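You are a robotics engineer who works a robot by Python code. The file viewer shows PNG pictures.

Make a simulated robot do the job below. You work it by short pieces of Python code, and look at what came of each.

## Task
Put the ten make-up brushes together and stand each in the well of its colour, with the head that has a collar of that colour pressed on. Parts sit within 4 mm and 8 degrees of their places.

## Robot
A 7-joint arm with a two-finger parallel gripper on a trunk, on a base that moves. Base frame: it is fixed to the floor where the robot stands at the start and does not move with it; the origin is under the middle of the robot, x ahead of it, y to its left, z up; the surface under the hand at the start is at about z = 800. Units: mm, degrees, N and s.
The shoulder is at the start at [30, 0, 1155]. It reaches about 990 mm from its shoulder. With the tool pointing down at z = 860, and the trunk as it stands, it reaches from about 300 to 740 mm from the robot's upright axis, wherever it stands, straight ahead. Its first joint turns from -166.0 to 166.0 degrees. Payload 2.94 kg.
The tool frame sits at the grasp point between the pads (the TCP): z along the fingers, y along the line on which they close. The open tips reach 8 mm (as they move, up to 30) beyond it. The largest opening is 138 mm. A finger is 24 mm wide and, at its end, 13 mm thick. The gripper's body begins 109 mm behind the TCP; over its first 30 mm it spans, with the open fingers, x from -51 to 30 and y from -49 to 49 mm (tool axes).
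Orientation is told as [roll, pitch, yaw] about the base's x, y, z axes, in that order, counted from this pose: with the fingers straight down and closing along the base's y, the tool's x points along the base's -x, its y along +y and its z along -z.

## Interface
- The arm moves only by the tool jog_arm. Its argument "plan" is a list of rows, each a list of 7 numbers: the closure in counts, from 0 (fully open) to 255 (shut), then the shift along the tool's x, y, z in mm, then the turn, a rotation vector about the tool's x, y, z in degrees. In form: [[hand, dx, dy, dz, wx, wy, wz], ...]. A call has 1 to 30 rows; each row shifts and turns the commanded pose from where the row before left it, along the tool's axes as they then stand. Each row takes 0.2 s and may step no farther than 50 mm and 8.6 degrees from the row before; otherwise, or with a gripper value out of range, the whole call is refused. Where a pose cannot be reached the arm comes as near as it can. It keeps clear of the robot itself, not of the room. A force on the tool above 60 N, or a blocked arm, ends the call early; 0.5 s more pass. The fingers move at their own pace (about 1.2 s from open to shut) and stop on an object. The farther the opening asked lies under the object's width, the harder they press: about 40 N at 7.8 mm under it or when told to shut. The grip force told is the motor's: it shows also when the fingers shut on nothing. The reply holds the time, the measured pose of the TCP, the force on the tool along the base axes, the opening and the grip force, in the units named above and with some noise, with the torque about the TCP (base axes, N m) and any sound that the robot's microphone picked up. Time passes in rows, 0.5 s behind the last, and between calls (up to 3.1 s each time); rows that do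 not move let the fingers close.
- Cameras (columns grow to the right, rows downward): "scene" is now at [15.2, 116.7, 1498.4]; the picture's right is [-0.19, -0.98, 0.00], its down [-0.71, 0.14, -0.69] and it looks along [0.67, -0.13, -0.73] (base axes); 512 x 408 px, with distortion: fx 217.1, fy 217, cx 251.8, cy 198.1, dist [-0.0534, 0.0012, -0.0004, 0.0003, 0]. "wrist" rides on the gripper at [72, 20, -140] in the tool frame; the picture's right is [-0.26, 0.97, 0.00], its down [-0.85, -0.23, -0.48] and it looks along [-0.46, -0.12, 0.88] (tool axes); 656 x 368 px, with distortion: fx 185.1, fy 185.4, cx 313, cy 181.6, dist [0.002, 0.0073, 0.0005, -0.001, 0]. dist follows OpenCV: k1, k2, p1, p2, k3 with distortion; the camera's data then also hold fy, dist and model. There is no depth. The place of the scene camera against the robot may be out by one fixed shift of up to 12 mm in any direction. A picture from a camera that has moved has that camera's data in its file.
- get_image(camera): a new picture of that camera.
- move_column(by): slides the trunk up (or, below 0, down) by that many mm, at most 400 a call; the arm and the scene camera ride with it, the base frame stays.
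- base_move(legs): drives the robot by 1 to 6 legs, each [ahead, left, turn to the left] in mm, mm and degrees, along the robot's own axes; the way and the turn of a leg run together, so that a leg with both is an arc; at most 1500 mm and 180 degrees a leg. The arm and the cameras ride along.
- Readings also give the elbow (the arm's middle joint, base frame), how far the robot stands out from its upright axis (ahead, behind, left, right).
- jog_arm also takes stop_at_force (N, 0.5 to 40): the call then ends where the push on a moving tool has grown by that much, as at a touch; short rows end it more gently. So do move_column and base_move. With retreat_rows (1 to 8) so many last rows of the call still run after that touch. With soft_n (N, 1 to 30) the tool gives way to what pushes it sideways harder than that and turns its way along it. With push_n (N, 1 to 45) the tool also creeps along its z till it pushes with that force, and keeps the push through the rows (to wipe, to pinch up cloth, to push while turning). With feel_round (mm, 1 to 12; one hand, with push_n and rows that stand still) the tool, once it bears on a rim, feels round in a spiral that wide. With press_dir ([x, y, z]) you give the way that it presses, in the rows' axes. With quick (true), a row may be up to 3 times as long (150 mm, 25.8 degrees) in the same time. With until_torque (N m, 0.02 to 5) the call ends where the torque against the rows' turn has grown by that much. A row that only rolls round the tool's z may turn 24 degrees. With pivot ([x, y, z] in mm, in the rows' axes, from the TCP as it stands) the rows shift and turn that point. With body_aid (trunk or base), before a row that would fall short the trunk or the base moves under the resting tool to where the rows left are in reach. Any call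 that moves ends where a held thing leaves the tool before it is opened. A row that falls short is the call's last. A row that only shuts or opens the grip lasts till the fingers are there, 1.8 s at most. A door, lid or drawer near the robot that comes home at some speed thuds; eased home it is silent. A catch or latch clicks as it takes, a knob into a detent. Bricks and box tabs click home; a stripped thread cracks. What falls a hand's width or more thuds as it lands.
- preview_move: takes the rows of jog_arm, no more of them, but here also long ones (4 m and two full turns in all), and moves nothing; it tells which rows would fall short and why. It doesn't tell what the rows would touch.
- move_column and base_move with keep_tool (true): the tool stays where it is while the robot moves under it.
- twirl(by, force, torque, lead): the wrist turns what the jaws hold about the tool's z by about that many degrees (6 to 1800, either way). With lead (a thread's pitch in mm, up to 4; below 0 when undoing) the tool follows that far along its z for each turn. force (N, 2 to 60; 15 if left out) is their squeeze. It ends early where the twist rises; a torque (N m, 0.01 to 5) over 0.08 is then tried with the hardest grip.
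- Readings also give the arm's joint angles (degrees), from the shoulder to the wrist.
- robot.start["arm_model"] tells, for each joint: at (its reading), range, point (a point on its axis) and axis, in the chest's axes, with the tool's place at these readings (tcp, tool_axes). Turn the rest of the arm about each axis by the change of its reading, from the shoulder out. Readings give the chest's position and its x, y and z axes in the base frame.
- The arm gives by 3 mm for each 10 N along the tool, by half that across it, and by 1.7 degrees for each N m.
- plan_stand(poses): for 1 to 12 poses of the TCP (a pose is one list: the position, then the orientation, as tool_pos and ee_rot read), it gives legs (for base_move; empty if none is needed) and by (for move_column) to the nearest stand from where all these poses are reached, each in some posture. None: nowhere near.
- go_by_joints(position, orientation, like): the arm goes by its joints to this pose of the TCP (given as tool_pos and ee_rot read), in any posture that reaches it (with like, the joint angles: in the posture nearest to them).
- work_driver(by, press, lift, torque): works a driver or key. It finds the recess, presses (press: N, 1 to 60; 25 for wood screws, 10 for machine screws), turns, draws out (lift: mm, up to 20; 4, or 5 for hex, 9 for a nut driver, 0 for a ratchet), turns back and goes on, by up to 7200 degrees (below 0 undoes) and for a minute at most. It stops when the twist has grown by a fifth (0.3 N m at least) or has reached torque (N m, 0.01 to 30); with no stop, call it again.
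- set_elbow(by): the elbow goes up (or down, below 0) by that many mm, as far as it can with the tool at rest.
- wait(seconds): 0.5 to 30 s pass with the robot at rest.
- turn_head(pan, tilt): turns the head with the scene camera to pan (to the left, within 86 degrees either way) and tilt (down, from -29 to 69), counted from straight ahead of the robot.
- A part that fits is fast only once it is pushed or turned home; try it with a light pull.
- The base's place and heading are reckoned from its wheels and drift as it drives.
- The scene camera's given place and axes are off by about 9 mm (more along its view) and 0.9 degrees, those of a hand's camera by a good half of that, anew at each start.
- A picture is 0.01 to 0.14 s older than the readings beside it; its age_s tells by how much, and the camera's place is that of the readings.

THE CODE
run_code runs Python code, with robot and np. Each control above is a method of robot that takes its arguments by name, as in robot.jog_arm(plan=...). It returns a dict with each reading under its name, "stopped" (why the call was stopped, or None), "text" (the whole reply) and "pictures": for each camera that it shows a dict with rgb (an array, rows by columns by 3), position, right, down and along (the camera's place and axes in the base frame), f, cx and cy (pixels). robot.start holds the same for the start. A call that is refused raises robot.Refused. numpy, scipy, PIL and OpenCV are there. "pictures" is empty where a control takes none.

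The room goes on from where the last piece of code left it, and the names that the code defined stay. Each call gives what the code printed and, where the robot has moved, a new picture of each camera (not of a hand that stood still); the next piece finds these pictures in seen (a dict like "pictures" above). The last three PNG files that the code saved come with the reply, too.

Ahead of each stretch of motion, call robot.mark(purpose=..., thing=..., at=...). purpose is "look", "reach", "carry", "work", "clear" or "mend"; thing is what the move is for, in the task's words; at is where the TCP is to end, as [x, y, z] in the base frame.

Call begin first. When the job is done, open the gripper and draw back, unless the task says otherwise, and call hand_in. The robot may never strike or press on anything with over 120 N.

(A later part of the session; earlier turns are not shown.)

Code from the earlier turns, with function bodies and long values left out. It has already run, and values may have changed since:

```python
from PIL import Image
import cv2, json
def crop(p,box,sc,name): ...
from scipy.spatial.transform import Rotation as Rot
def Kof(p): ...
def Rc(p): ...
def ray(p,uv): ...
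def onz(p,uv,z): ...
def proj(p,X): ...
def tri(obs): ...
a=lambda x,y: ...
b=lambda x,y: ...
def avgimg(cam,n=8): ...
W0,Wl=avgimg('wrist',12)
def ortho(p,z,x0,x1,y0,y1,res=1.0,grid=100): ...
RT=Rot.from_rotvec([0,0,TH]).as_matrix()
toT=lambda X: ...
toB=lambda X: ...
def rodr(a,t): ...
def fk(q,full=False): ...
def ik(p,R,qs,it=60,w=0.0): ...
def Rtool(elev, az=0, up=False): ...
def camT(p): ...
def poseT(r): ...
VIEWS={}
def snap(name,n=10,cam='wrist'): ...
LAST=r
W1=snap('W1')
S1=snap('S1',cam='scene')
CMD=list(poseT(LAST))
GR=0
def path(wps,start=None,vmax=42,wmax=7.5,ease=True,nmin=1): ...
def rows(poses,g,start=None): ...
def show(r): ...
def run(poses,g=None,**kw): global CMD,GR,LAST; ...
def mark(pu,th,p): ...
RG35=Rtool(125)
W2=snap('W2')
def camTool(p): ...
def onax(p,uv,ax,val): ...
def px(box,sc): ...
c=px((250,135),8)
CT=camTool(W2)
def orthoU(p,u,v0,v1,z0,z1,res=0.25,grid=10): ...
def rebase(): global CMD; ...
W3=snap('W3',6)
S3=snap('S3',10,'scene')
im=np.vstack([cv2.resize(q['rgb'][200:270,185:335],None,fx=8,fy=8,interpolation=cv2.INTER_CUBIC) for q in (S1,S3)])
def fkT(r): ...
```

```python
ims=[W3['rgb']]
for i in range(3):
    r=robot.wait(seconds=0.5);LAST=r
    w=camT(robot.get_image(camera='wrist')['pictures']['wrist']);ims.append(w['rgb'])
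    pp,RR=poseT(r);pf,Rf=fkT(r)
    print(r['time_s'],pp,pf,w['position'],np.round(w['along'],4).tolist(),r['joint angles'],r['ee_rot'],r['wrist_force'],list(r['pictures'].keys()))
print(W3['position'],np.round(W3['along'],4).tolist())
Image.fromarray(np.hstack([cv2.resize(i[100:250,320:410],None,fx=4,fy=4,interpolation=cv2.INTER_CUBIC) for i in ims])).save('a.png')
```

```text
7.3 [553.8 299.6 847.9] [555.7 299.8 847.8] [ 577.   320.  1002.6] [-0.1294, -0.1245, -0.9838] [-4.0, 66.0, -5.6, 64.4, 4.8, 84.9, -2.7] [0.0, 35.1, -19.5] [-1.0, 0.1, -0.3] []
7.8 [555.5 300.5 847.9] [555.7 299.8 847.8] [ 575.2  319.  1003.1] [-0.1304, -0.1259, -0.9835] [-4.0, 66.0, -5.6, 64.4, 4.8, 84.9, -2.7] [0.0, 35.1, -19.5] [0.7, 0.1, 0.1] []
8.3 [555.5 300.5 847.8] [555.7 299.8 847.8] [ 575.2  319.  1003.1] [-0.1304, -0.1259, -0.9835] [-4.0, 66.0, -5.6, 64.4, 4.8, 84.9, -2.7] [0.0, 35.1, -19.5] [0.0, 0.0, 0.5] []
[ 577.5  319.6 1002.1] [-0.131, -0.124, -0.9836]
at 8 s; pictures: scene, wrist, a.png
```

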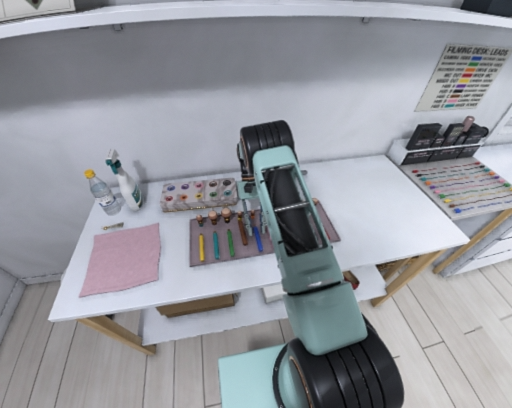

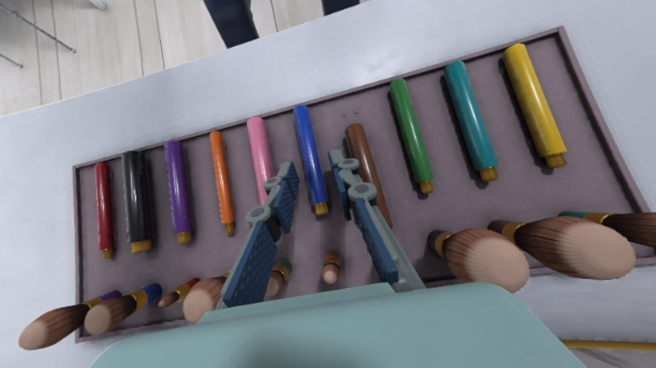

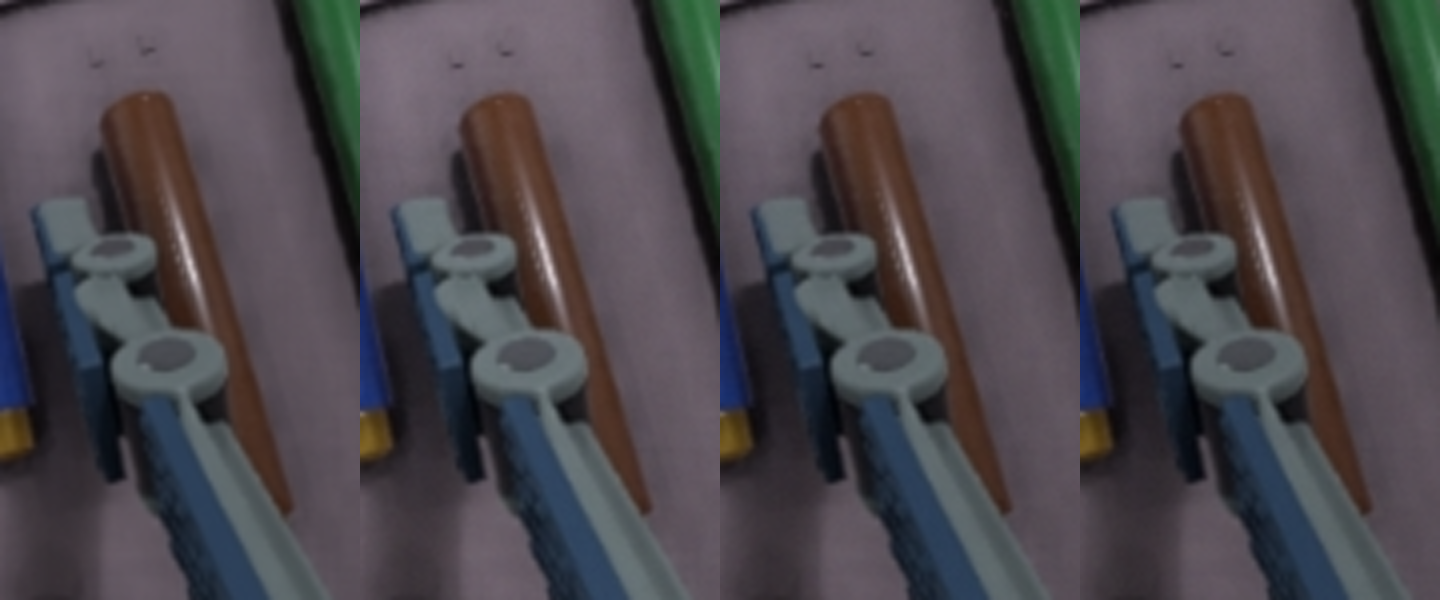

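```python
HE_p=np.array([72.3,20.1,-138.5]);HE_R=Rot.from_rotvec([-19.85,-25.97,102.8],degrees=True).as_matrix()
def setcam(w,pose=None):
    p,R=pose or w['pose'];w['position']=p+R@HE_p;C=R@HE_R;w['right'],w['down'],w['along']=C.T;return w
def snap(name,n=4,cam='wrist'):
    p,_=avgimg(cam,n);p=camT(p);p['r']=LAST;p['given']=(p['position'].copy(),Rc(p))
    if cam=='wrist': p['pose']=fkT(LAST);setcam(p)
    VIEWS[name]=p;return p
for n in('W1','W2','W3'):
    w=VIEWS[n];w['given']=(w['position'].copy(),Rc(w));w['pose']=fkT(w['r']);setcam(w)
def rebase():
    global CMD; CMD=list(fkT(LAST))
LOG=[]
def show(r):
    p,R=fkT(r);pm,_=poseT(r);F=toT(r['wrist_force']);M=toT(r['moment']);LOG.append(r)
    er=Rot.from_matrix(R@CMD[1].T).as_rotvec(degrees=True)
    print(f"t={r['time_s']} p={p} dp={p-CMD[0]} dr={er} meas-fk={pm-p} F={F} M={np.round(M*1000)} gap={r['finger_gap']} grip={r['grip_force']} q={np.round(r['joint angles']).astype(int).tolist()}")
    if r['stopped']: print('STOPPED:',r['stopped'])
    known=('time_s','tool_pos','ee_rot','wrist_force','moment','finger_gap','grip_force','joint angles','elbow','trunk travel','robot x','stands out','chest','head pan','joints allow')
    for l in r['text'].split('\n'):
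        if not l.startswith(known): print('  >>',l)
def run(poses,g=None,**kw):
    global CMD,LAST,GR
    g=GR if g is None else g
    pl=rows(poses,g)
    r=robot.jog_arm(plan=pl,**kw);LAST=r;GR=pl[-1][0]
    CMD=[np.array(poses[-1][0]),np.array(poses[-1][1])]
    show(r)
    if r['stopped']: rebase()
    return r
rebase()
zs=[845,842,840.5,839.3,838.1,836.9,835.7,834.5,833.3,832.1,831,830]
r=run([(np.array([556.5,298.8,z]),RG35) for z in zs],192,stop_at_force=2.5)
```

```text
t=10.7 p=[557.  298.1 837.2] dp=[ 0.5 -0.7  7.2] dr=[ 0.   0.  -0.2] meas-fk=[-0.9 -0.1  0.6] F=[ 0.  -0.1  0.9] M=[-34. -23.   0.] gap=34.4 grip=0.1 q=[-4, 67, -6, 63, 5, 84, -2]
STOPPED: stopped in row 10: the force on the tool changed by as much as was asked; the commanded pose now lies on the row's line, as far along as the tool got
  >> stopped in row 10: the force on the tool changed by as much as was asked; the commanded pose now lies on the row's line, as far along as the tool got
at 11 s; pictures: scene, wrist
```

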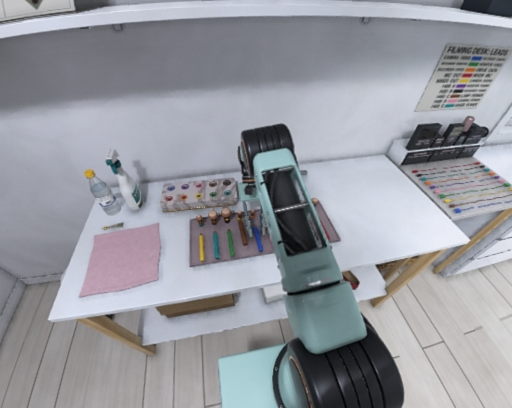

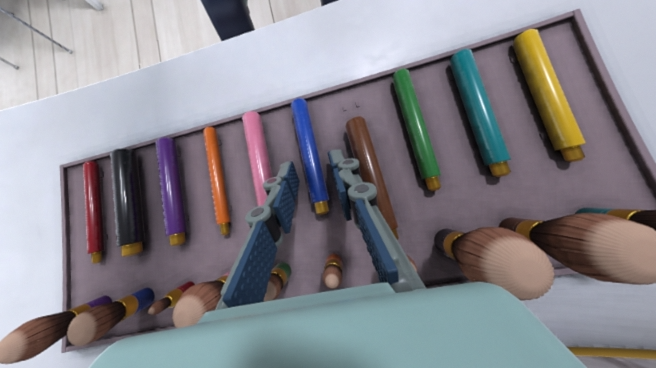

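```python
W4=snap('W4')
p0=CMD[0]+[0,0.3,1.3]
r=run([(p0,RG35),(p0,RG35)],[205,255])
W5=snap('W5');crop(W5,(260,80,380,240),6,'a.png')
```

```text
t=11.6 p=[556.4 297.4 837.5] dp=[-0.6 -0.9 -1.1] dr=[0.  0.1 0.4] meas-fk=[ 0.2 -0.1  1.3] F=[-0.3 -0.5 -0.7] M=[-41.  -4.  20.] gap=17.2 grip=40.0 q=[-4, 67, -6, 64, 5, 84, -3]
at 12 s; pictures: scene, wrist, a.png
```

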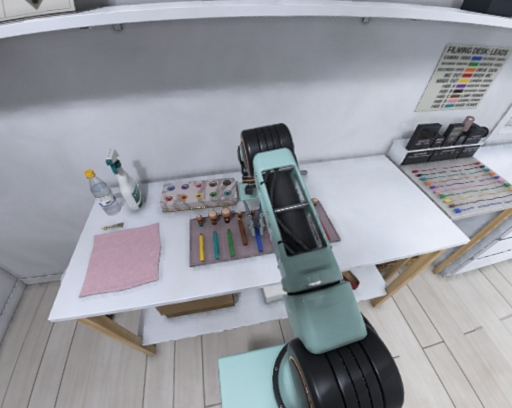

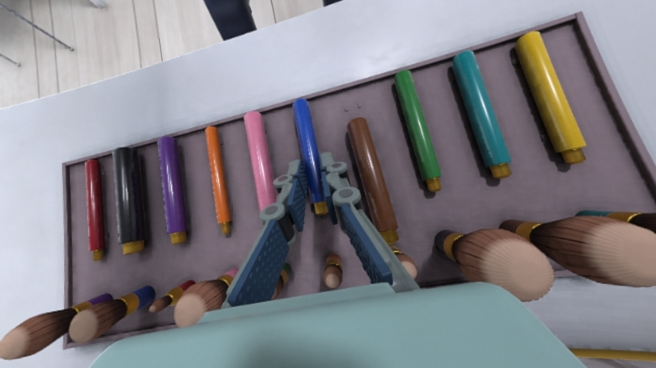

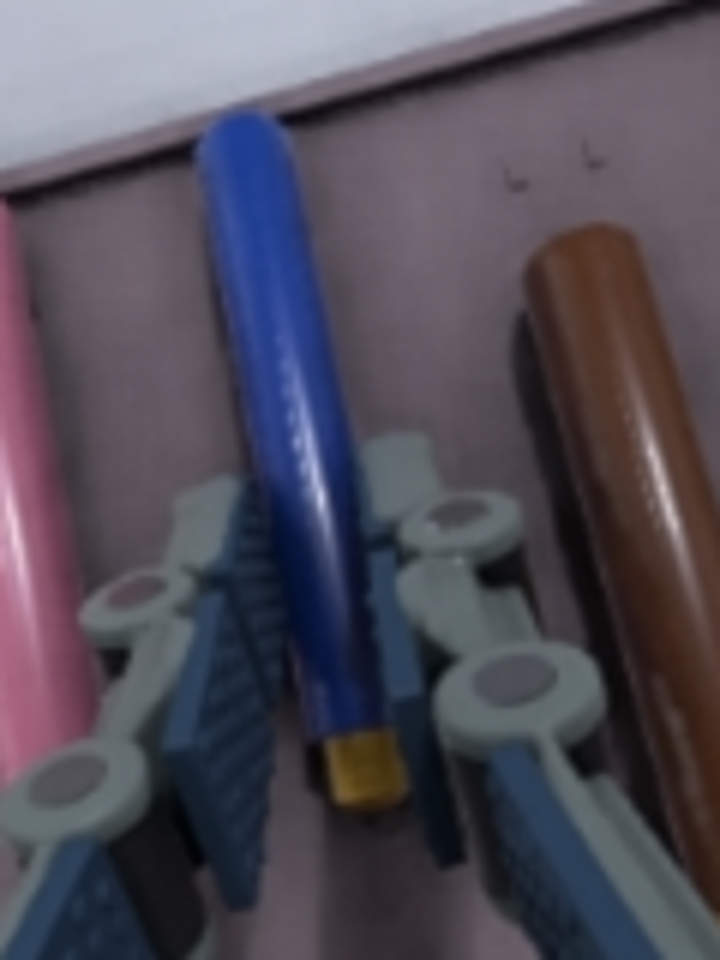

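```python
rebase()
GP={'blue':fkT(LAST)}
wA=[(np.array([557,298,880.]),RG35),(np.array([600,370,975.]),Rtool(97,6)),(np.array([725,520,995.]),Rtool(58,16))]
pl=path(wA)
pl2=path([(np.array([797,610,968.]),Rtool(35,20))],start=list(wA[-1]))
print(len(pl),len(pl2),robot.preview_move(plan=rows(pl+pl2,255))['text'])
mark('carry','blue handle',[797,610,905])
r=run(pl,255)
W6=snap('W6');crop(W6,(0,0,656,368),2,'a.png')
```

```text
11 4 every row is in reach
t=14.3 p=[725.8 519.5 998.4] dp=[ 0.8 -0.5  3.4] dr=[ 0.1 -0.3 -0.2] meas-fk=[-1.4  1.4  0.2] F=[-0.   0.4 -0.2] M=[-38.  18.   0.] gap=17.0 grip=40.2 q=[-24, 37, -4, 92, 0, 19, 5]
at 14 s; pictures: scene, wrist, a.png
```

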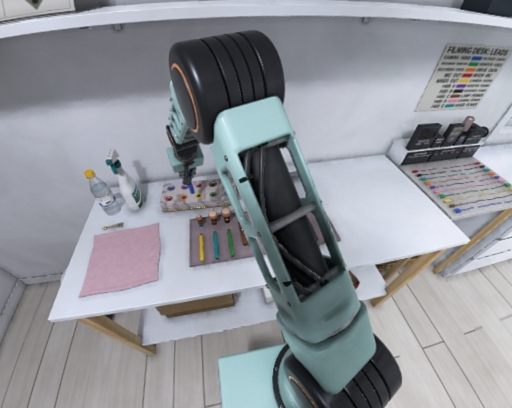

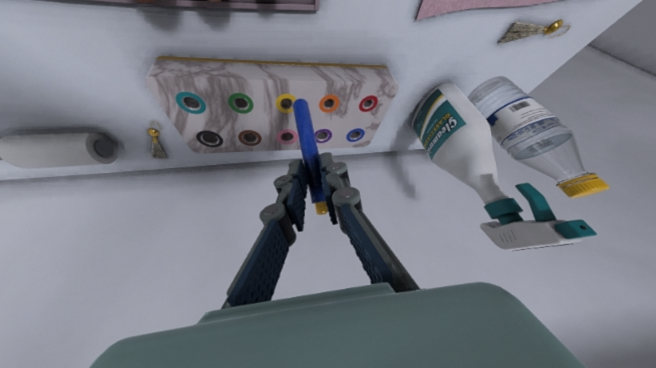

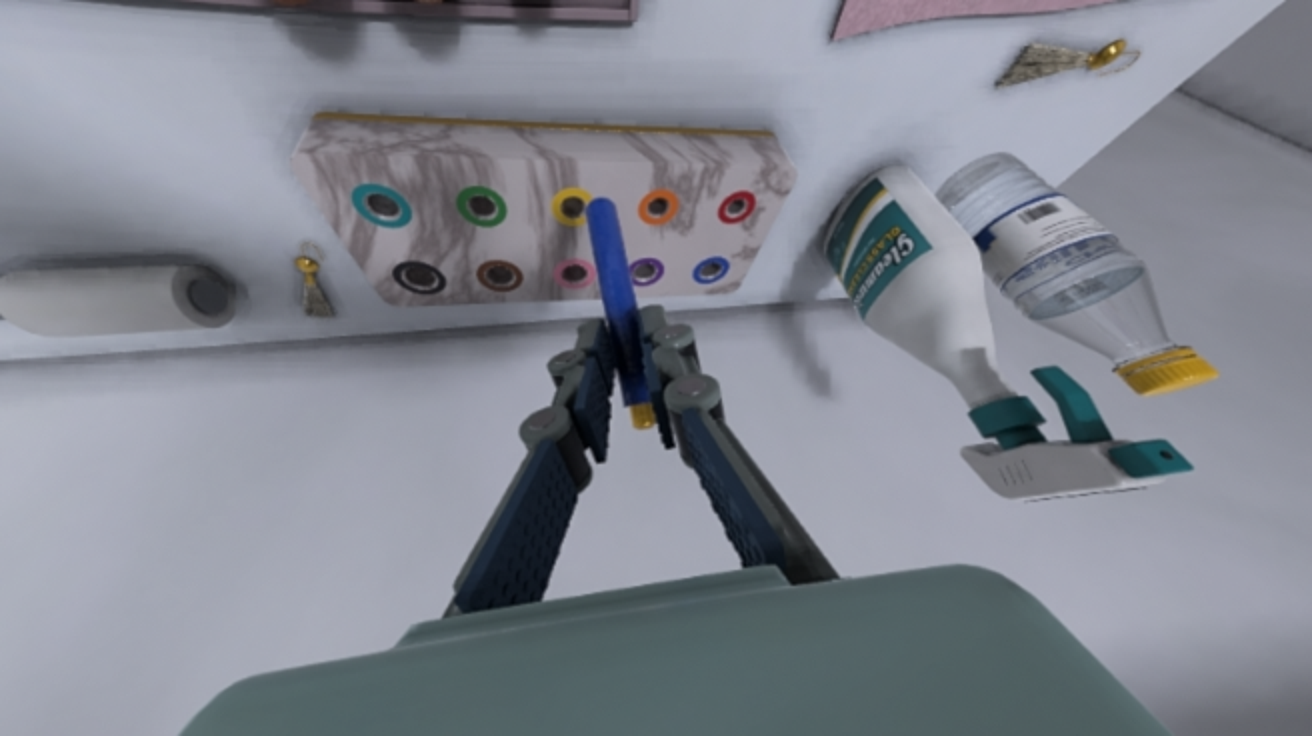

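```python
from scipy.ndimage import map_coordinates, gaussian_filter1d
def settle(t=0.5):
    global LAST
    LAST=robot.wait(seconds=t);show(LAST)
settle();W6=snap('W6')
WN=[['teal','green','yellow','orange','red'],['black','brown','pink','purple','blue']]
g=px((0,0),2)
pix6=dict(teal=(382,205),green=(482,206),yellow=(574,207),orange=(658,207),red=(737,207),black=(419,277),brown=(500,275),pink=(576,274),purple=(645,272),blue=(711,270))
o1=dict(teal=(632,237),green=(501,231),yellow=(366,224),orange=(231,217),black=(642,94),brown=(508,87),pink=(374,80),purple=(239,73))
W1g=dict(W1);W1g['position']=W1['given'][0];W1g['right'],W1g['down'],W1g['along']=W1['given'][1].T
for k,(x,y) in o1.items():
    uv=proj(W1g,[900-y*.5,700-x*.5,808])[0]
    print(k,*tri([(W1,uv),(W6,g(*pix6[k]))]))
Image.fromarray(ortho(W6,850,690,870,330,680,0.25,0)).save('a.png')
```

```text
t=14.8 p=[725.1 520.6 998. ] dp=[0.1 0.6 3. ] dr=[ 0.2 -0.2 -0.2] meas-fk=[-0.7 -0.2  0.4] F=[ 0.7  0.7 -0.3] M=[-3.  9. 10.] gap=17.0 grip=39.5 q=[-24, 37, -4, 92, 0, 19, 5]
  >> mean force: [0.06, 0.1, -0.61]
teal [754.9 382.6 843.3] [1.0, 1.0]
green [761.4 443.7 839.1] [0.7, 0.7]
yellow [766.8 507.4 836.9] [0.3, 0.3]
orange [771.4 571.3 835.4] [0.2, 0.2]
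black [822.1 377.8 842. ] [1.1, 1.1]
brown [828.  440.2 839.5] [0.8, 0.8]
pink [836.6 504.2 834.9] [0.0, 0.0]
purple [839.  567.3 836. ] [0.0, 0.0]
at 15 s; pictures: scene, wrist, a.png
```

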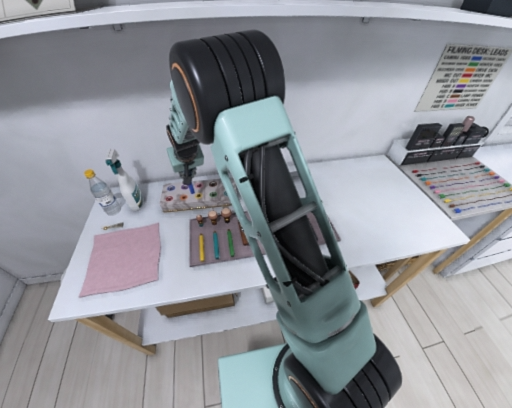

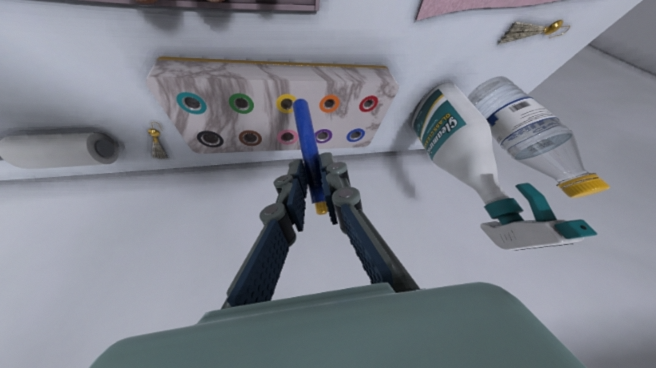

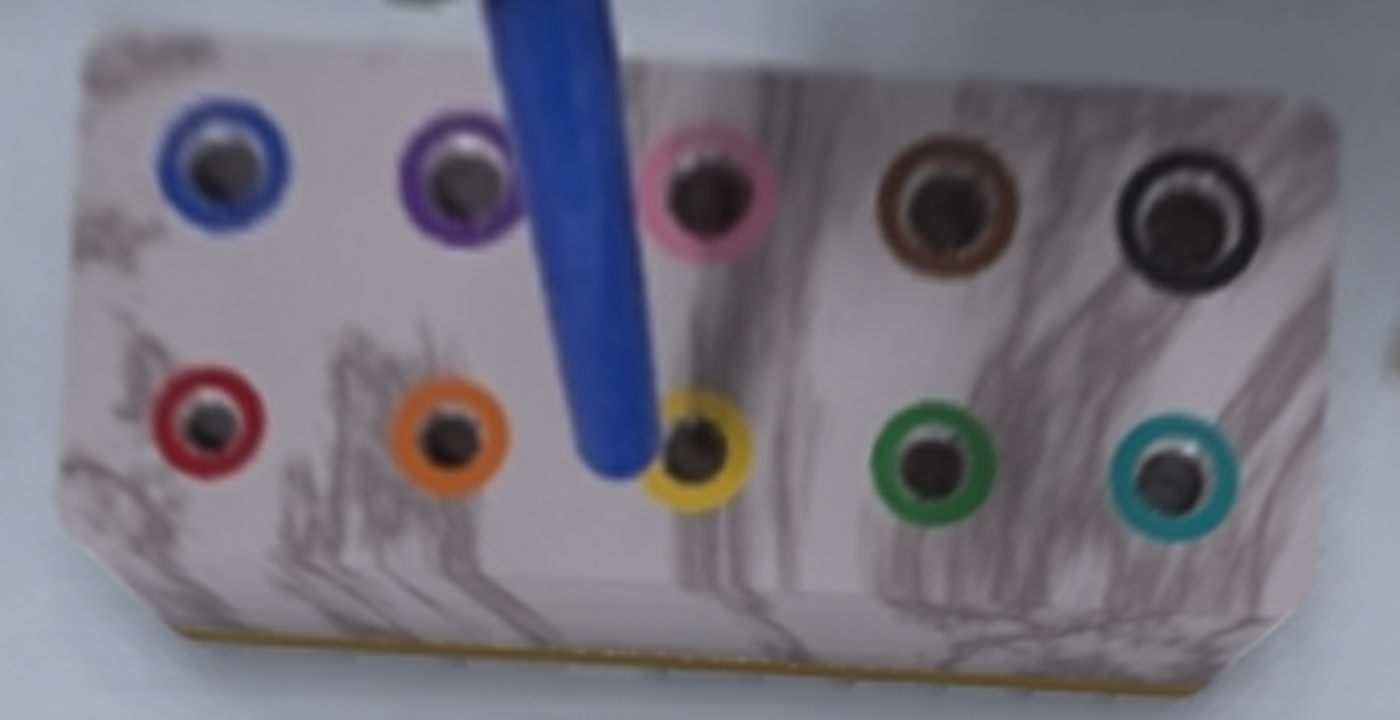

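```python
KW=(185.1,185.4,313.0,181.6);DW=np.array(W0['dist'])
def pj(C,R,X):
    Y=(X-C)@R;x=Y[:,0]/Y[:,2];y=Y[:,1]/Y[:,2];r2=x*x+y*y;k1,k2,p1,p2,k3=DW
    f=1+k1*r2+k2*r2*r2
    return np.c_[KW[0]*(x*f+2*p1*x*y+p2*(r2+2*x*x))+KW[2],KW[1]*(y*f+p1*(r2+2*y*y)+2*p2*x*y)+KW[3]]
def circ(c,r,t,ax=(0,0,1.)):
    ax=np.array(ax,float);ax/=np.linalg.norm(ax);e1=np.cross([0.0123,1,0.0],ax);e1/=np.linalg.norm(e1);e2=np.cross(ax,e1)
    return np.array(c)+r*(np.outer(np.cos(t),e1)+np.outer(np.sin(t),e2))
def sil(C,A,d,s,r,side):
    d=np.array(d,float);d=d/np.linalg.norm(d);w=C-A;w=w-d*(w@d);L=np.linalg.norm(w);w/=L;n=np.cross(d,w)
    r=np.broadcast_to(r,np.shape(s));cs=r/L
    return A+np.outer(s,d)+r[:,None]*(cs[:,None]*w+side*np.sqrt(1-cs**2)[:,None]*n)
COL=dict(teal=(30,115,125),green=(45,115,55),yellow=(190,165,50),orange=(190,100,45),red=(140,30,45),black=(35,35,42),brown=(105,60,42),pink=(195,115,150),purple=(90,48,135),blue=(40,68,160),gold=(150,115,35))
def chrom(c):
    c=np.array(c,float);return np.stack([(c[...,0]-c[...,1])/1.414,(c[...,0]+c[...,1]-2*c[...,2])/2.449],-1)
def prof(w,uv,n,rng):
    if 'sp' not in w:
        from scipy.ndimage import spline_filter
        w['sp']=[spline_filter(w['rgb'][...,k].astype(float),3) for k in range(3)]
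    o=np.arange(-rng,rng+.01,.2);Q=uv[:,None,:]+o[None,:,None]*n[:,None,:]
    return o,np.stack([map_coordinates(w['sp'][k],[Q[...,1],Q[...,0]],order=3,prefilter=False,mode='nearest') for k in range(3)],-1)
def edge(w,uv,n,col,rng=2.5,thr=4,bg=(125,118,130)):
    """n points outward from the thing; returns offset along n, ok"""
    o,c=prof(w,uv,n,rng+1)
    if col=='any': gsig=np.linalg.norm(gaussian_filter1d(c,2,axis=1,order=1,mode='nearest'),axis=2)/.2
    else:
        if col=='black': sig=-c.mean(2)
        elif col=='white': sig=c.mean(2)
        else:
            d=chrom(COL[col] if isinstance(col,str) else col)-chrom(COL[bg] if isinstance(bg,str) else bg);d/=np.linalg.norm(d);sig=chrom(c)@d
        gsig=-gaussian_filter1d(sig,2,axis=1,order=1,mode='nearest')/.2
    m=np.abs(o)<=rng+.01;G=np.where(m,gsig,-1e9);i=G.argmax(1);k=np.arange(len(i))
    y0,y1,y2=gsig[k,i-1],gsig[k,i],gsig[k,i+1]
    ok=(y1>thr)&(y1>=y0)&(y1>=y2)&(uv[:,0]>3)&(uv[:,0]<652)&(uv[:,1]>3)&(uv[:,1]<364)
    return o[i]+.2*np.clip(.5*(y0-y2)/(y0-2*y1+y2-1e-9),-1,1),ok
def gripmask(w,held=None):
    """pixels hidden by the gripper"""
    gp=w['r']['finger_gap']/2;m=np.zeros((368,656),np.uint8)
    cv2.fillPoly(m,[np.array([[85,368],[115,335],[195,315],[205,305],[390,278],[395,286],[495,278],[520,292],[595,368]])],1)
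    def hull(X): cv2.fillConvexPoly(m,cv2.convexHull(pj(HE_p,HE_R,np.array(X,float)).round().astype(np.int32)),1)
    zt=31 if gp<40 else 10
    for sg in(-1,1):
        hull([[x,sg*y,z] for x in(-13,13) for y,z in((gp-1,zt),(gp+11,zt),(gp-1,zt-35),(gp+22,zt-37),(gp+20,zt-25))])
        hull([[x,sg*y,z] for x in(-14,15) for y,z in((gp,zt-35),(gp+22,zt-35),(gp+2,zt-75),(gp+30,zt-72))])
        hull([[x,sg*y,z] for x in(-16,16) for y,z in((gp+7,zt-70),(gp+30,zt-72),(gp+30,zt-85),(18,-112),(45,-112))])
    if held is not None:
        A,d,L,r=held;hull(np.vstack([circ(A,r+1.5,np.linspace(0,6.3,16),d),circ(A+d*L,r+1.5,np.linspace(0,6.3,16),d)]))
    return cv2.dilate(m,np.ones((3,3),np.uint8))
def vis(w,uv):
    i=np.clip(uv[:,1].round().astype(int),0,367);j=np.clip(uv[:,0].round().astype(int),0,655);return w['mask'][i,j]==0
class Fit:
    def __init__(s): s.v={};s.pr={};s.prims=[]
    def par(s,k,v,sig=None):
        s.v[k]=np.atleast_1d(np.array(v,float))
        if sig is not None: s.pr[k]=(s.v[k].copy(),np.broadcast_to(np.array(sig,float),s.v[k].shape))
    def cam(s,v,n):
        he=v['he'];hp=HE_p0+he[:3];hR=rodv(he[3:])@HE_R0
        if n.startswith('T:'): return hp,hR
        p,R=VIEWS[n]['pose'];e=v.get('e_'+n,np.zeros(6));R=rodv(e[3:])@R
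        return p+e[:3]+R@hp,R@hR
    def add(s,view,fn,col,wt=1.,bg=(125,118,130),nomask=False,tag=''): s.prims.append(dict(view=view,fn=fn,col=col,wt=wt,bg=bg,nomask=nomask,tag=tag))
    def detect(s,rng):
        for q in s.prims:
            w=VIEWS[q['view'].replace('T:','')];C,R=s.cam(s.v,q['view']);X,Xin=q['fn'](s.v,C)
            uv=pj(C,R,X);tg=np.gradient(uv,axis=0);n=np.c_[tg[:,1],-tg[:,0]];n/=np.linalg.norm(n,axis=1)[:,None]+1e-9
            n*=np.sign(((uv-pj(C,R,Xin))*n).sum(1))[:,None]
            o,ok=edge(w,uv,n,q['col'],rng,bg=q['bg']);ok&=((X-C)@R[:,2]>20)
            if not q['nomask']: ok&=vis(w,uv)&vis(w,uv+2*n)&vis(w,uv-2*n)
            q['n']=n;q['ok']=ok;q['pt']=uv+o[:,None]*n
    def res(s,v,q,cams):
        if q['view'] not in cams: cams[q['view']]=s.cam(v,q['view'])
        C,R=cams[q['view']];return ((pj(C,R,q['fn'](v,C)[0])-q['pt'])*q['n']).sum(1)[q['ok']]
    def solve(s,free=None,rngs=(3,2,1.5),sc=0.35):
        ks=[k for k in s.v if free is None or k in free];sz=np.cumsum([0]+[len(s.v[k]) for k in ks])
        class Rec(dict):
            def __getitem__(a,k): a.used.add(k);return dict.__getitem__(a,k)
            def get(a,k,d=None): a.used.add(k);return dict.get(a,k,d)
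        for rng in rngs:
            s.detect(rng);Q=[q for q in s.prims if q['ok'].sum()>2]
            for q in Q:
                rv=Rec(s.v);rv.used=set();s.res(rv,q,{});q['dep']=[i for i,k in enumerate(ks) if k in rv.used]
            for it in range(4):
                H=np.zeros((sz[-1],sz[-1]));g=np.zeros(sz[-1]);cams={}
                for q in Q:
                    r0=s.res(s.v,q,cams);idx=[];J=[]
                    for i in q['dep']:
                        k=ks[i]
                        for j in range(len(s.v[k])):
                            v=dict(s.v);v[k]=s.v[k].copy();v[k][j]+=1e-3
                            J.append((s.res(v,q,{} if (k=='he' or k[:2]=='e_') else cams)-r0)/1e-3);idx.append(sz[i]+j)
                    if not idx: continue
                    J=np.array(J).T;wv=q['wt']/(1+(r0/(sc*(3 if it==0 and rng==rngs[0] else 1)))**2)/0.6**2
                    H[np.ix_(idx,idx)]+=J.T@(J*wv[:,None]);g[idx]+=J.T@(wv*r0)
                for i,k in enumerate(ks):
                    sl=slice(sz[i],sz[i+1]);m,sg=s.pr.get(k,(s.v[k],np.full(len(s.v[k]),30.)))
                    H[sl,sl]+=np.diag(1/sg**2);g[sl]+=(s.v[k]-m)/sg**2
                dx=-np.linalg.solve(H,g)
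                for i,k in enumerate(ks): s.v[k]=s.v[k]+dx[sz[i]:sz[i+1]]
        sd=np.sqrt(np.diag(np.linalg.inv(H)));s.sd={k:sd[sz[i]:sz[i+1]] for i,k in enumerate(ks)}
        s.rms={}
        for q in Q: s.rms.setdefault(q['view'],[]).extend(s.res(s.v,q,{}))
        s.rms={k:(len(x),round(float(np.median(np.abs(x))*1.48),2)) for k,x in s.rms.items()}
    def draw(s,view,box,sc,name=None):
        w=VIEWS[view];im=cv2.resize(w['rgb'][box[1]:box[3],box[0]:box[2]],None,fx=sc,fy=sc,interpolation=cv2.INTER_CUBIC)
        T=lambda uv:((uv-np.array(box[:2])+.5)*sc-.5).round().astype(int)
        for q in s.prims:
            if q['view'].replace('T:','')!=view: continue
            C,R=s.cam(s.v,q['view']);uv=pj(C,R,q['fn'](s.v,C)[0])
            for p_,ok in zip(T(uv),q.get('ok',np.ones(len(uv),bool))): cv2.circle(im,tuple(int(np.clip(z,-9999,9999)) for z in p_),1,(0,255,0) if ok else (255,0,0),-1)
        if name: Image.fromarray(im).save(name)
        return im
def rodv(v):
    t=np.linalg.norm(v);return np.eye(3) if t<1e-12 else rodr(v/t,np.radians(t))
HE_p0=HE_p.copy();HE_R0=HE_R.copy()
TT=np.linspace(0,2*np.pi,36,endpoint=False)
def wellc(v,k): return np.r_[v['w_'+k][:2],v['zt'][0]]
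def ringfn(k): return lambda v,C:(circ(wellc(v,k),v['w_'+k][2],TT),np.tile(wellc(v,k),(len(TT),1)))
def lyfn(k,side):
    S=np.linspace(15,100,18)
    def f(v,C):
        h=v['h_'+k];A=np.array([467,h[0],v['zf'][0]+h[2]]);d=np.array([100,h[1],0])/100
        return sil(C,A,d,S,h[2],side),A+np.outer(S,d)
    return f
HV=dict(red=36,black=86,purple=139,orange=193,pink=245,blue=298,brown=350,green=403,teal=455,yellow=508)
HR=dict(red=6.3,black=10.5,purple=8.7,orange=6.7,pink=9.5,blue=8.5,brown=10,green=7.7,teal=8,yellow=7.2)
# ring starts from W6
F=Fit();F.par('he',np.zeros(6),[3,3,3,.4,.4,.4]);F.par('zt',841);F.par('zf',805.7,1.0)
for k in pix6: F.par('w_'+k,np.r_[onz(W6,g(*pix6[k]),841)[:2],16.5])
for k in HV: F.par('h_'+k,[HV[k],0,HR[k]],[10,1,3])
Ablue=GP['blue'][1].T@(np.array([466.5,298,814.4])-GP['blue'][0]);dH=GP['blue'][1].T@np.array([1.,0,0]);print(Ablue,dH)
for n in('W1','W2','W3','W4','W5','W6'):
    VIEWS[n]['mask']=gripmask(VIEWS[n],(Ablue,dH,120,8.6) if n in('W6',) else None);F.par('e_'+n,np.zeros(6),[.7,.7,.7,.1,.1,.1])
for n in('W1','W6'):
    for k in pix6:
        if not(n=='W1' and k in('red','blue','orange')): F.add(n,ringfn(k),k if k not in('black','brown') else 'black',wt=.5)
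for n in('W1','W2','W3','W4','W5'):
    for k in HV:
        if k in('brown','black') or (k=='blue' and n=='W5'): continue
        for sd in(-1,1): F.add(n,lyfn(k,sd),k,wt=.15)
import time;t0=time.time();F.solve();print(time.time()-t0,F.rms)
np.set_printoptions(precision=2)
for k in F.v: print(k,F.v[k],F.sd[k])
F.draw('W6',(160,80,400,160),6,'a.png');F.draw('W1',(180,75,440,240),6,'b.png');F.draw('W4',(60,20,600,280),3,'c.png')
```

```text
[60.4  1.1 70.6] [-0.8 -0.  -0.6]
10.607070207595825 {'W1': (540, 0.17), 'W6': (320, 0.12), 'W2': (268, 0.21), 'W3': (269, 0.18), 'W4': (268, 0.19), 'W5': (235, 0.22)}
he [-1.82 -0.44 -0.66 -0.19  0.03 -0.28] [1.7  2.2  1.98 0.14 0.18 0.14]
zt [843.55] [3.75]
zf [805.69] [0.94]
w_teal [757.88 383.62  16.49] [2.03 2.38 0.23]
w_green [761.1  445.87  15.94] [2.11 2.24 0.24]
w_yellow [764.37 508.49  15.74] [2.22 2.22 0.34]
w_orange [767.53 571.    15.04] [2.32 2.33 0.28]
w_red [770.82 633.56  14.46] [2.46 2.61 0.29]
w_black [824.03 380.23  18.86] [2.49 2.45 0.28]
w_brown [827.49 442.6   18.4 ] [2.6  2.31 0.29]
w_pink [830.91 505.16  18.7 ] [2.74 2.28 0.38]
w_purple [834.28 566.91  18.06] [2.89 2.33 0.42]
w_blue [837.32 629.93  17.21] [3.09 2.63 0.4 ]
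h_red [37.62 -0.17  4.5 ] [2.87 0.71 0.14]
h_black [86.   0.  10.5] [10.  1.  3.]
h_purple [142.18  -0.15   8.02] [2.49 0.66 0.15]
h_orange [195.32  -0.14   5.82] [2.35 0.59 0.14]
h_pink [246.67  -0.2    9.06] [2.27 0.68 0.17]
h_blue [298.98  -0.14   7.83] [2.22 0.61 0.17]
h_brown [350.   0.  10.] [10.  1.  3.]
h_green [402.2    0.02   6.83] [2.2  0.55 0.14]
h_teal [455.96  -0.21   7.38] [2.27 0.55 0.14]
h_yellow [507.63  -0.19   6.81] [2.37 0.54 0.09]
e_W1 [ 0.1  -0.2   0.04 -0.03  0.   -0.03] [0.68 0.59 0.64 0.08 0.09 0.09]
e_W2 [-0.    0.41 -0.47  0.01 -0.01 -0.01] [0.7  0.41 0.47 0.08 0.1  0.1 ]
e_W3 [-0.   -0.46 -0.07 -0.03  0.    0.  ] [0.7  0.38 0.37 0.07 0.1  0.09]
e_W4 [0.   0.09 0.   0.03 0.   0.01] [0.7  0.38 0.38 0.06 0.1  0.09]
e_W5 [ 0.   -0.06  0.48  0.03  0.01  0.01] [0.7  0.39 0.38 0.07 0.1  0.09]
e_W6 [-0.1   0.16  0.02  0.    0.01  0.01] [0.67 0.66 0.67 0.1  0.1  0.1 ]
at 15 s; pictures: a.png, b.png, c.png
```

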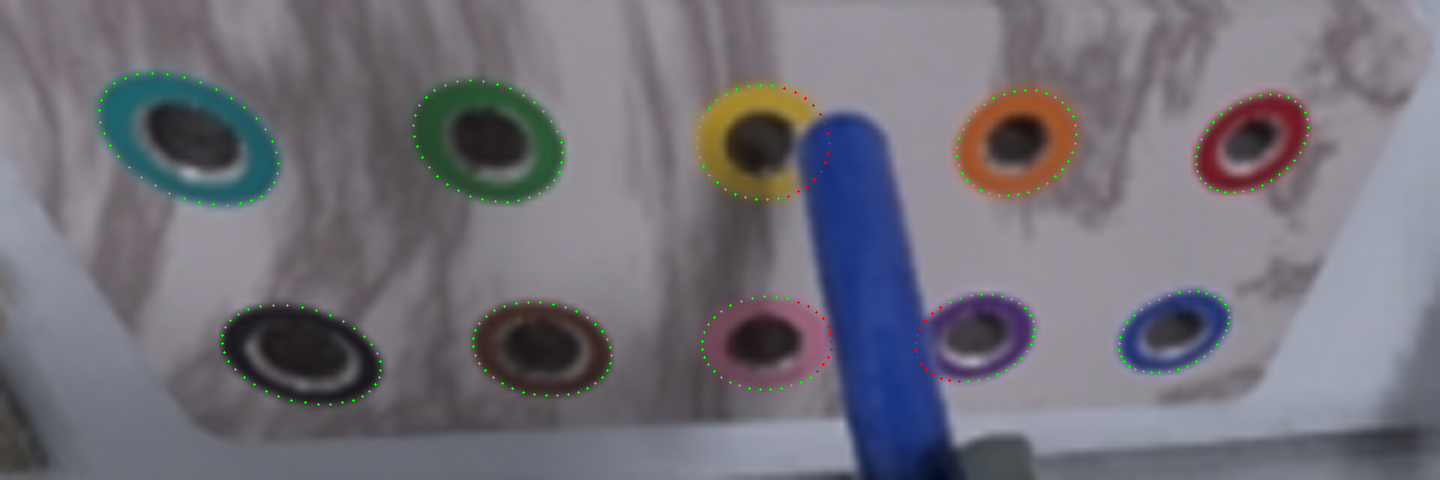

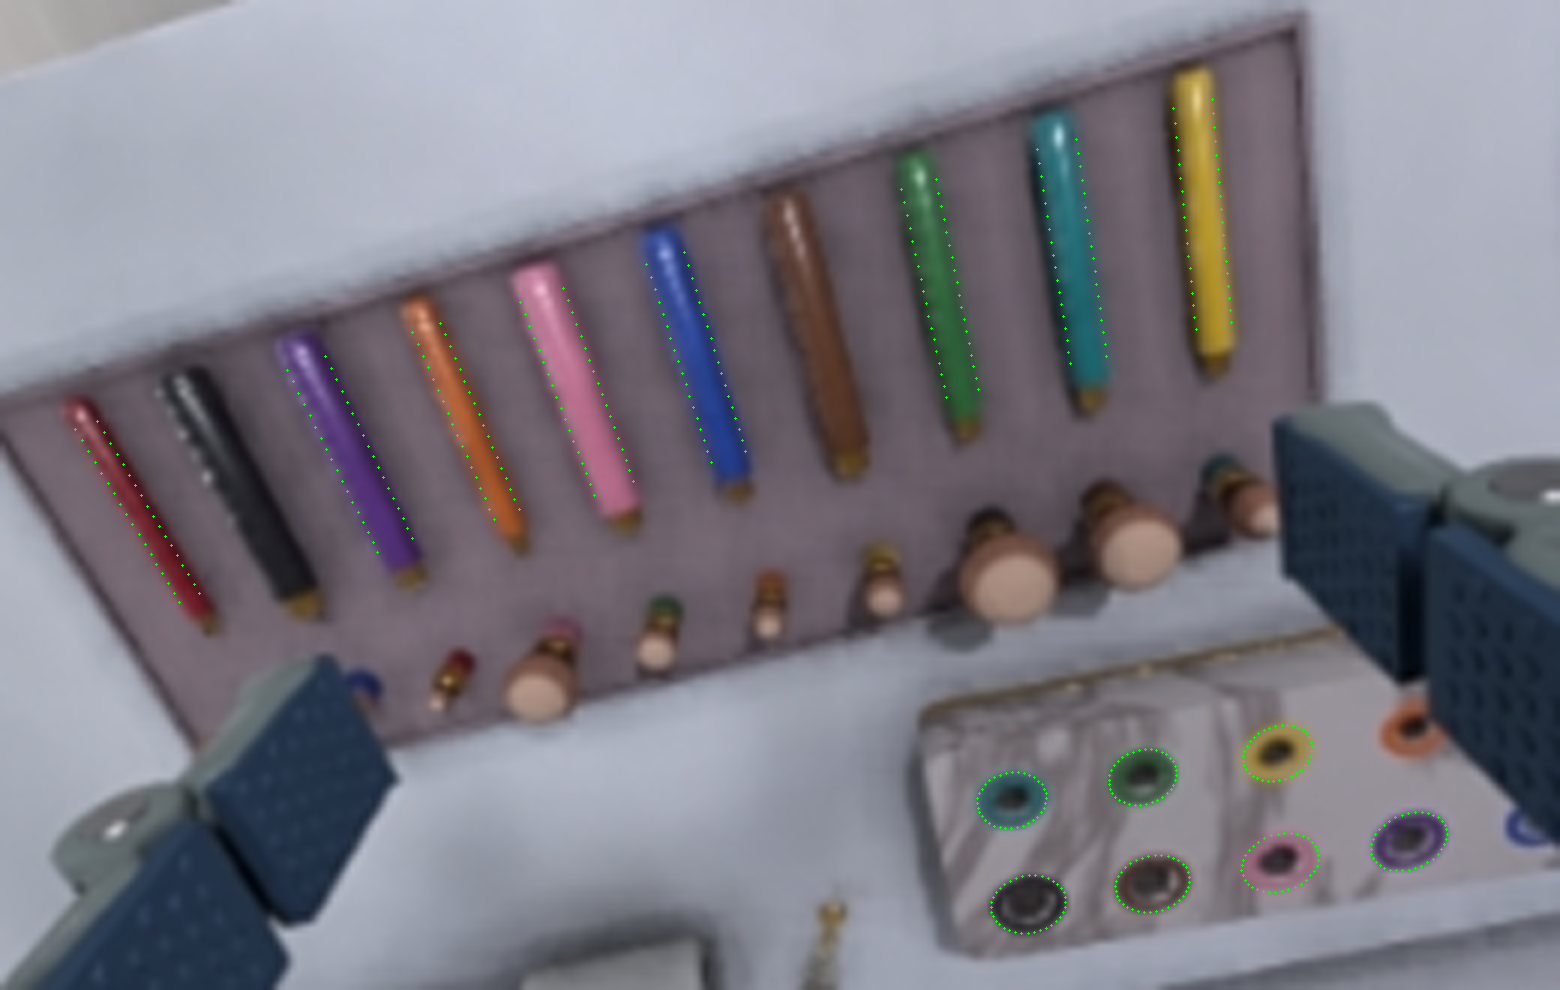

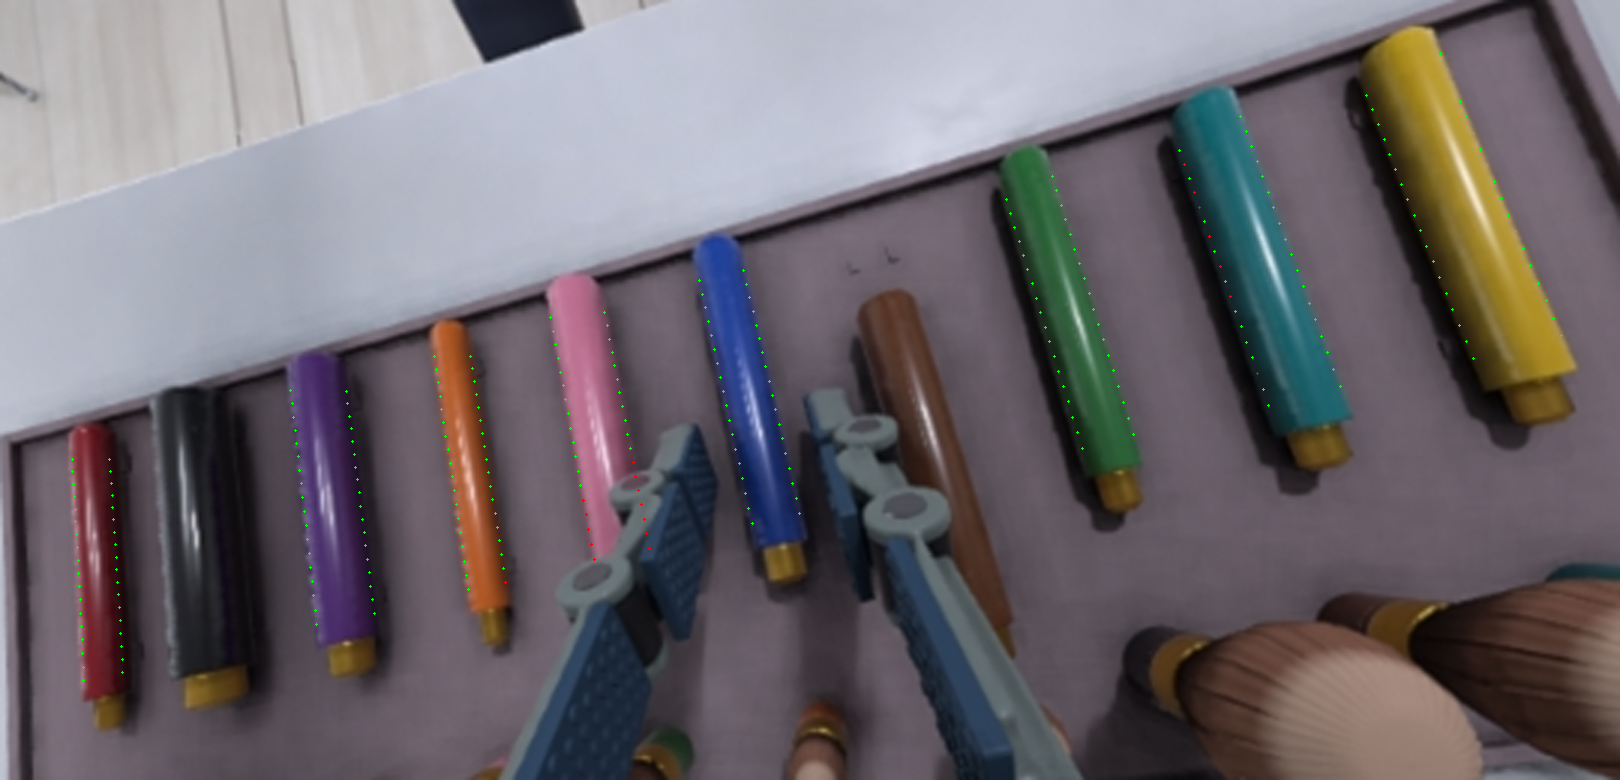

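```python
dH=RG35.T@np.array([1.,0,0]);nH=RG35.T@np.array([0,0,1.]);yH=np.array([0,1.,0])
HELD={}
def held_axis(v,k):
    G,d0,n0=HELD[k]['G'],HELD[k]['d'],HELD[k]['n'];h=v['g_'+k]
    d=d0+yH*np.radians(h[1])+n0*np.radians(h[3]);return G+yH*h[0]+n0*h[2],d/np.linalg.norm(d)
def heldfn(k,side):
    def f(v,C):
        S=np.linspace(-HELD[k]['L']+14,-28,16);G,d=held_axis(v,k);return sil(C,G,d,S,v['g_'+k][4],side),G+np.outer(S,d)
    return f
def add_held(k,gp,r,ubutt,view):
    p,R=gp;G=R.T@np.array([-10,0,805.7+r-p[2]]);G[1]=0
    d=R.T@np.array([1.,0,0]);d[1]=0;d/=np.linalg.norm(d);n=R.T@np.array([0,0,1.]);n[1]=0
    HELD[k]=dict(G=G,d=d,n=n,L=p[0]-10-ubutt,r=r)
    F.par('g_'+k,[0,0,0,0,r-.4],[.3,.5,.6,.3,1])
    for sd in(-1,1): F.add('T:'+view,heldfn(k,sd),k if k not in('black',) else 'black',wt=.3,nomask=True)
def butt(k):
    G,d=held_axis(F.v,k);return G-d*HELD[k]['L'],d
add_held('blue',GP['blue'],8.6,468,'W6')
F.solve(rngs=(2,1.5));print(F.rms)
for k in('he','zt','g_blue','w_blue'): print(k,F.v[k],F.sd[k])
def upright(k,az):
    """tool rotation that stands the held handle upright"""
    B,d=butt(k);R=Rtool(35,az);dw=R@d;ax=np.cross(dw,[0,0,1.])
    return rodv(np.degrees(ax))@R
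Rp=upright('blue',20);B,_=butt('blue');tp=wellc(F.v,'blue')+[0,0,15]-Rp@B;print(tp,B)
rebase()
r=run(path([(tp+[-25,-22,18],Rtool(41,19)),(tp,Rp)],vmax=35),255);settle()
W7=snap('W7');crop(W7,(240,40,400,160),8,'a.png')
```

```text
{'W1': (540, 0.17), 'W6': (320, 0.12), 'W2': (270, 0.22), 'W3': (271, 0.19), 'W4': (270, 0.2), 'W5': (237, 0.23), 'T:W6': (32, 0.29)}
he [-1.84 -1.71 -0.86 -0.19  0.02 -0.28] [1.7  0.71 1.96 0.14 0.17 0.14]
zt [843.71] [3.74]
g_blue [ 0.02 -0.15 -0.02  0.01  7.74] [0.3  0.46 0.6  0.3  0.23]
w_blue [837.71 628.74  17.21] [2.98 1.85 0.4 ]
[815.91 620.81 947.16] [59.08  0.22 69.8 ]
t=16.3 p=[814.41 618.8  946.52] dp=[-1.5  -2.01 -0.64] dr=[-0.37 -0.19 -0.08] meas-fk=[-2.01 -0.24  1.58] F=[-0.03 -0.22 -0.6 ] M=[-31. -32. -30.] gap=17.0 grip=39.3 q=[-33, 56, -11, 81, 1, -11, 10]
t=16.8 p=[814.11 619.2  946.42] dp=[-1.8  -1.61 -0.75] dr=[-0.42 -0.14 -0.15] meas-fk=[-1.46 -0.76  1.68] F=[-0.28 -0.1   0.2 ] M=[-37.  72.   0.] gap=17.0 grip=40.1 q=[-33, 56, -11, 81, 1, -11, 10]
  >> mean force: [-0.01, 0.09, -0.04]
at 17 s; pictures: scene, wrist, a.png
```

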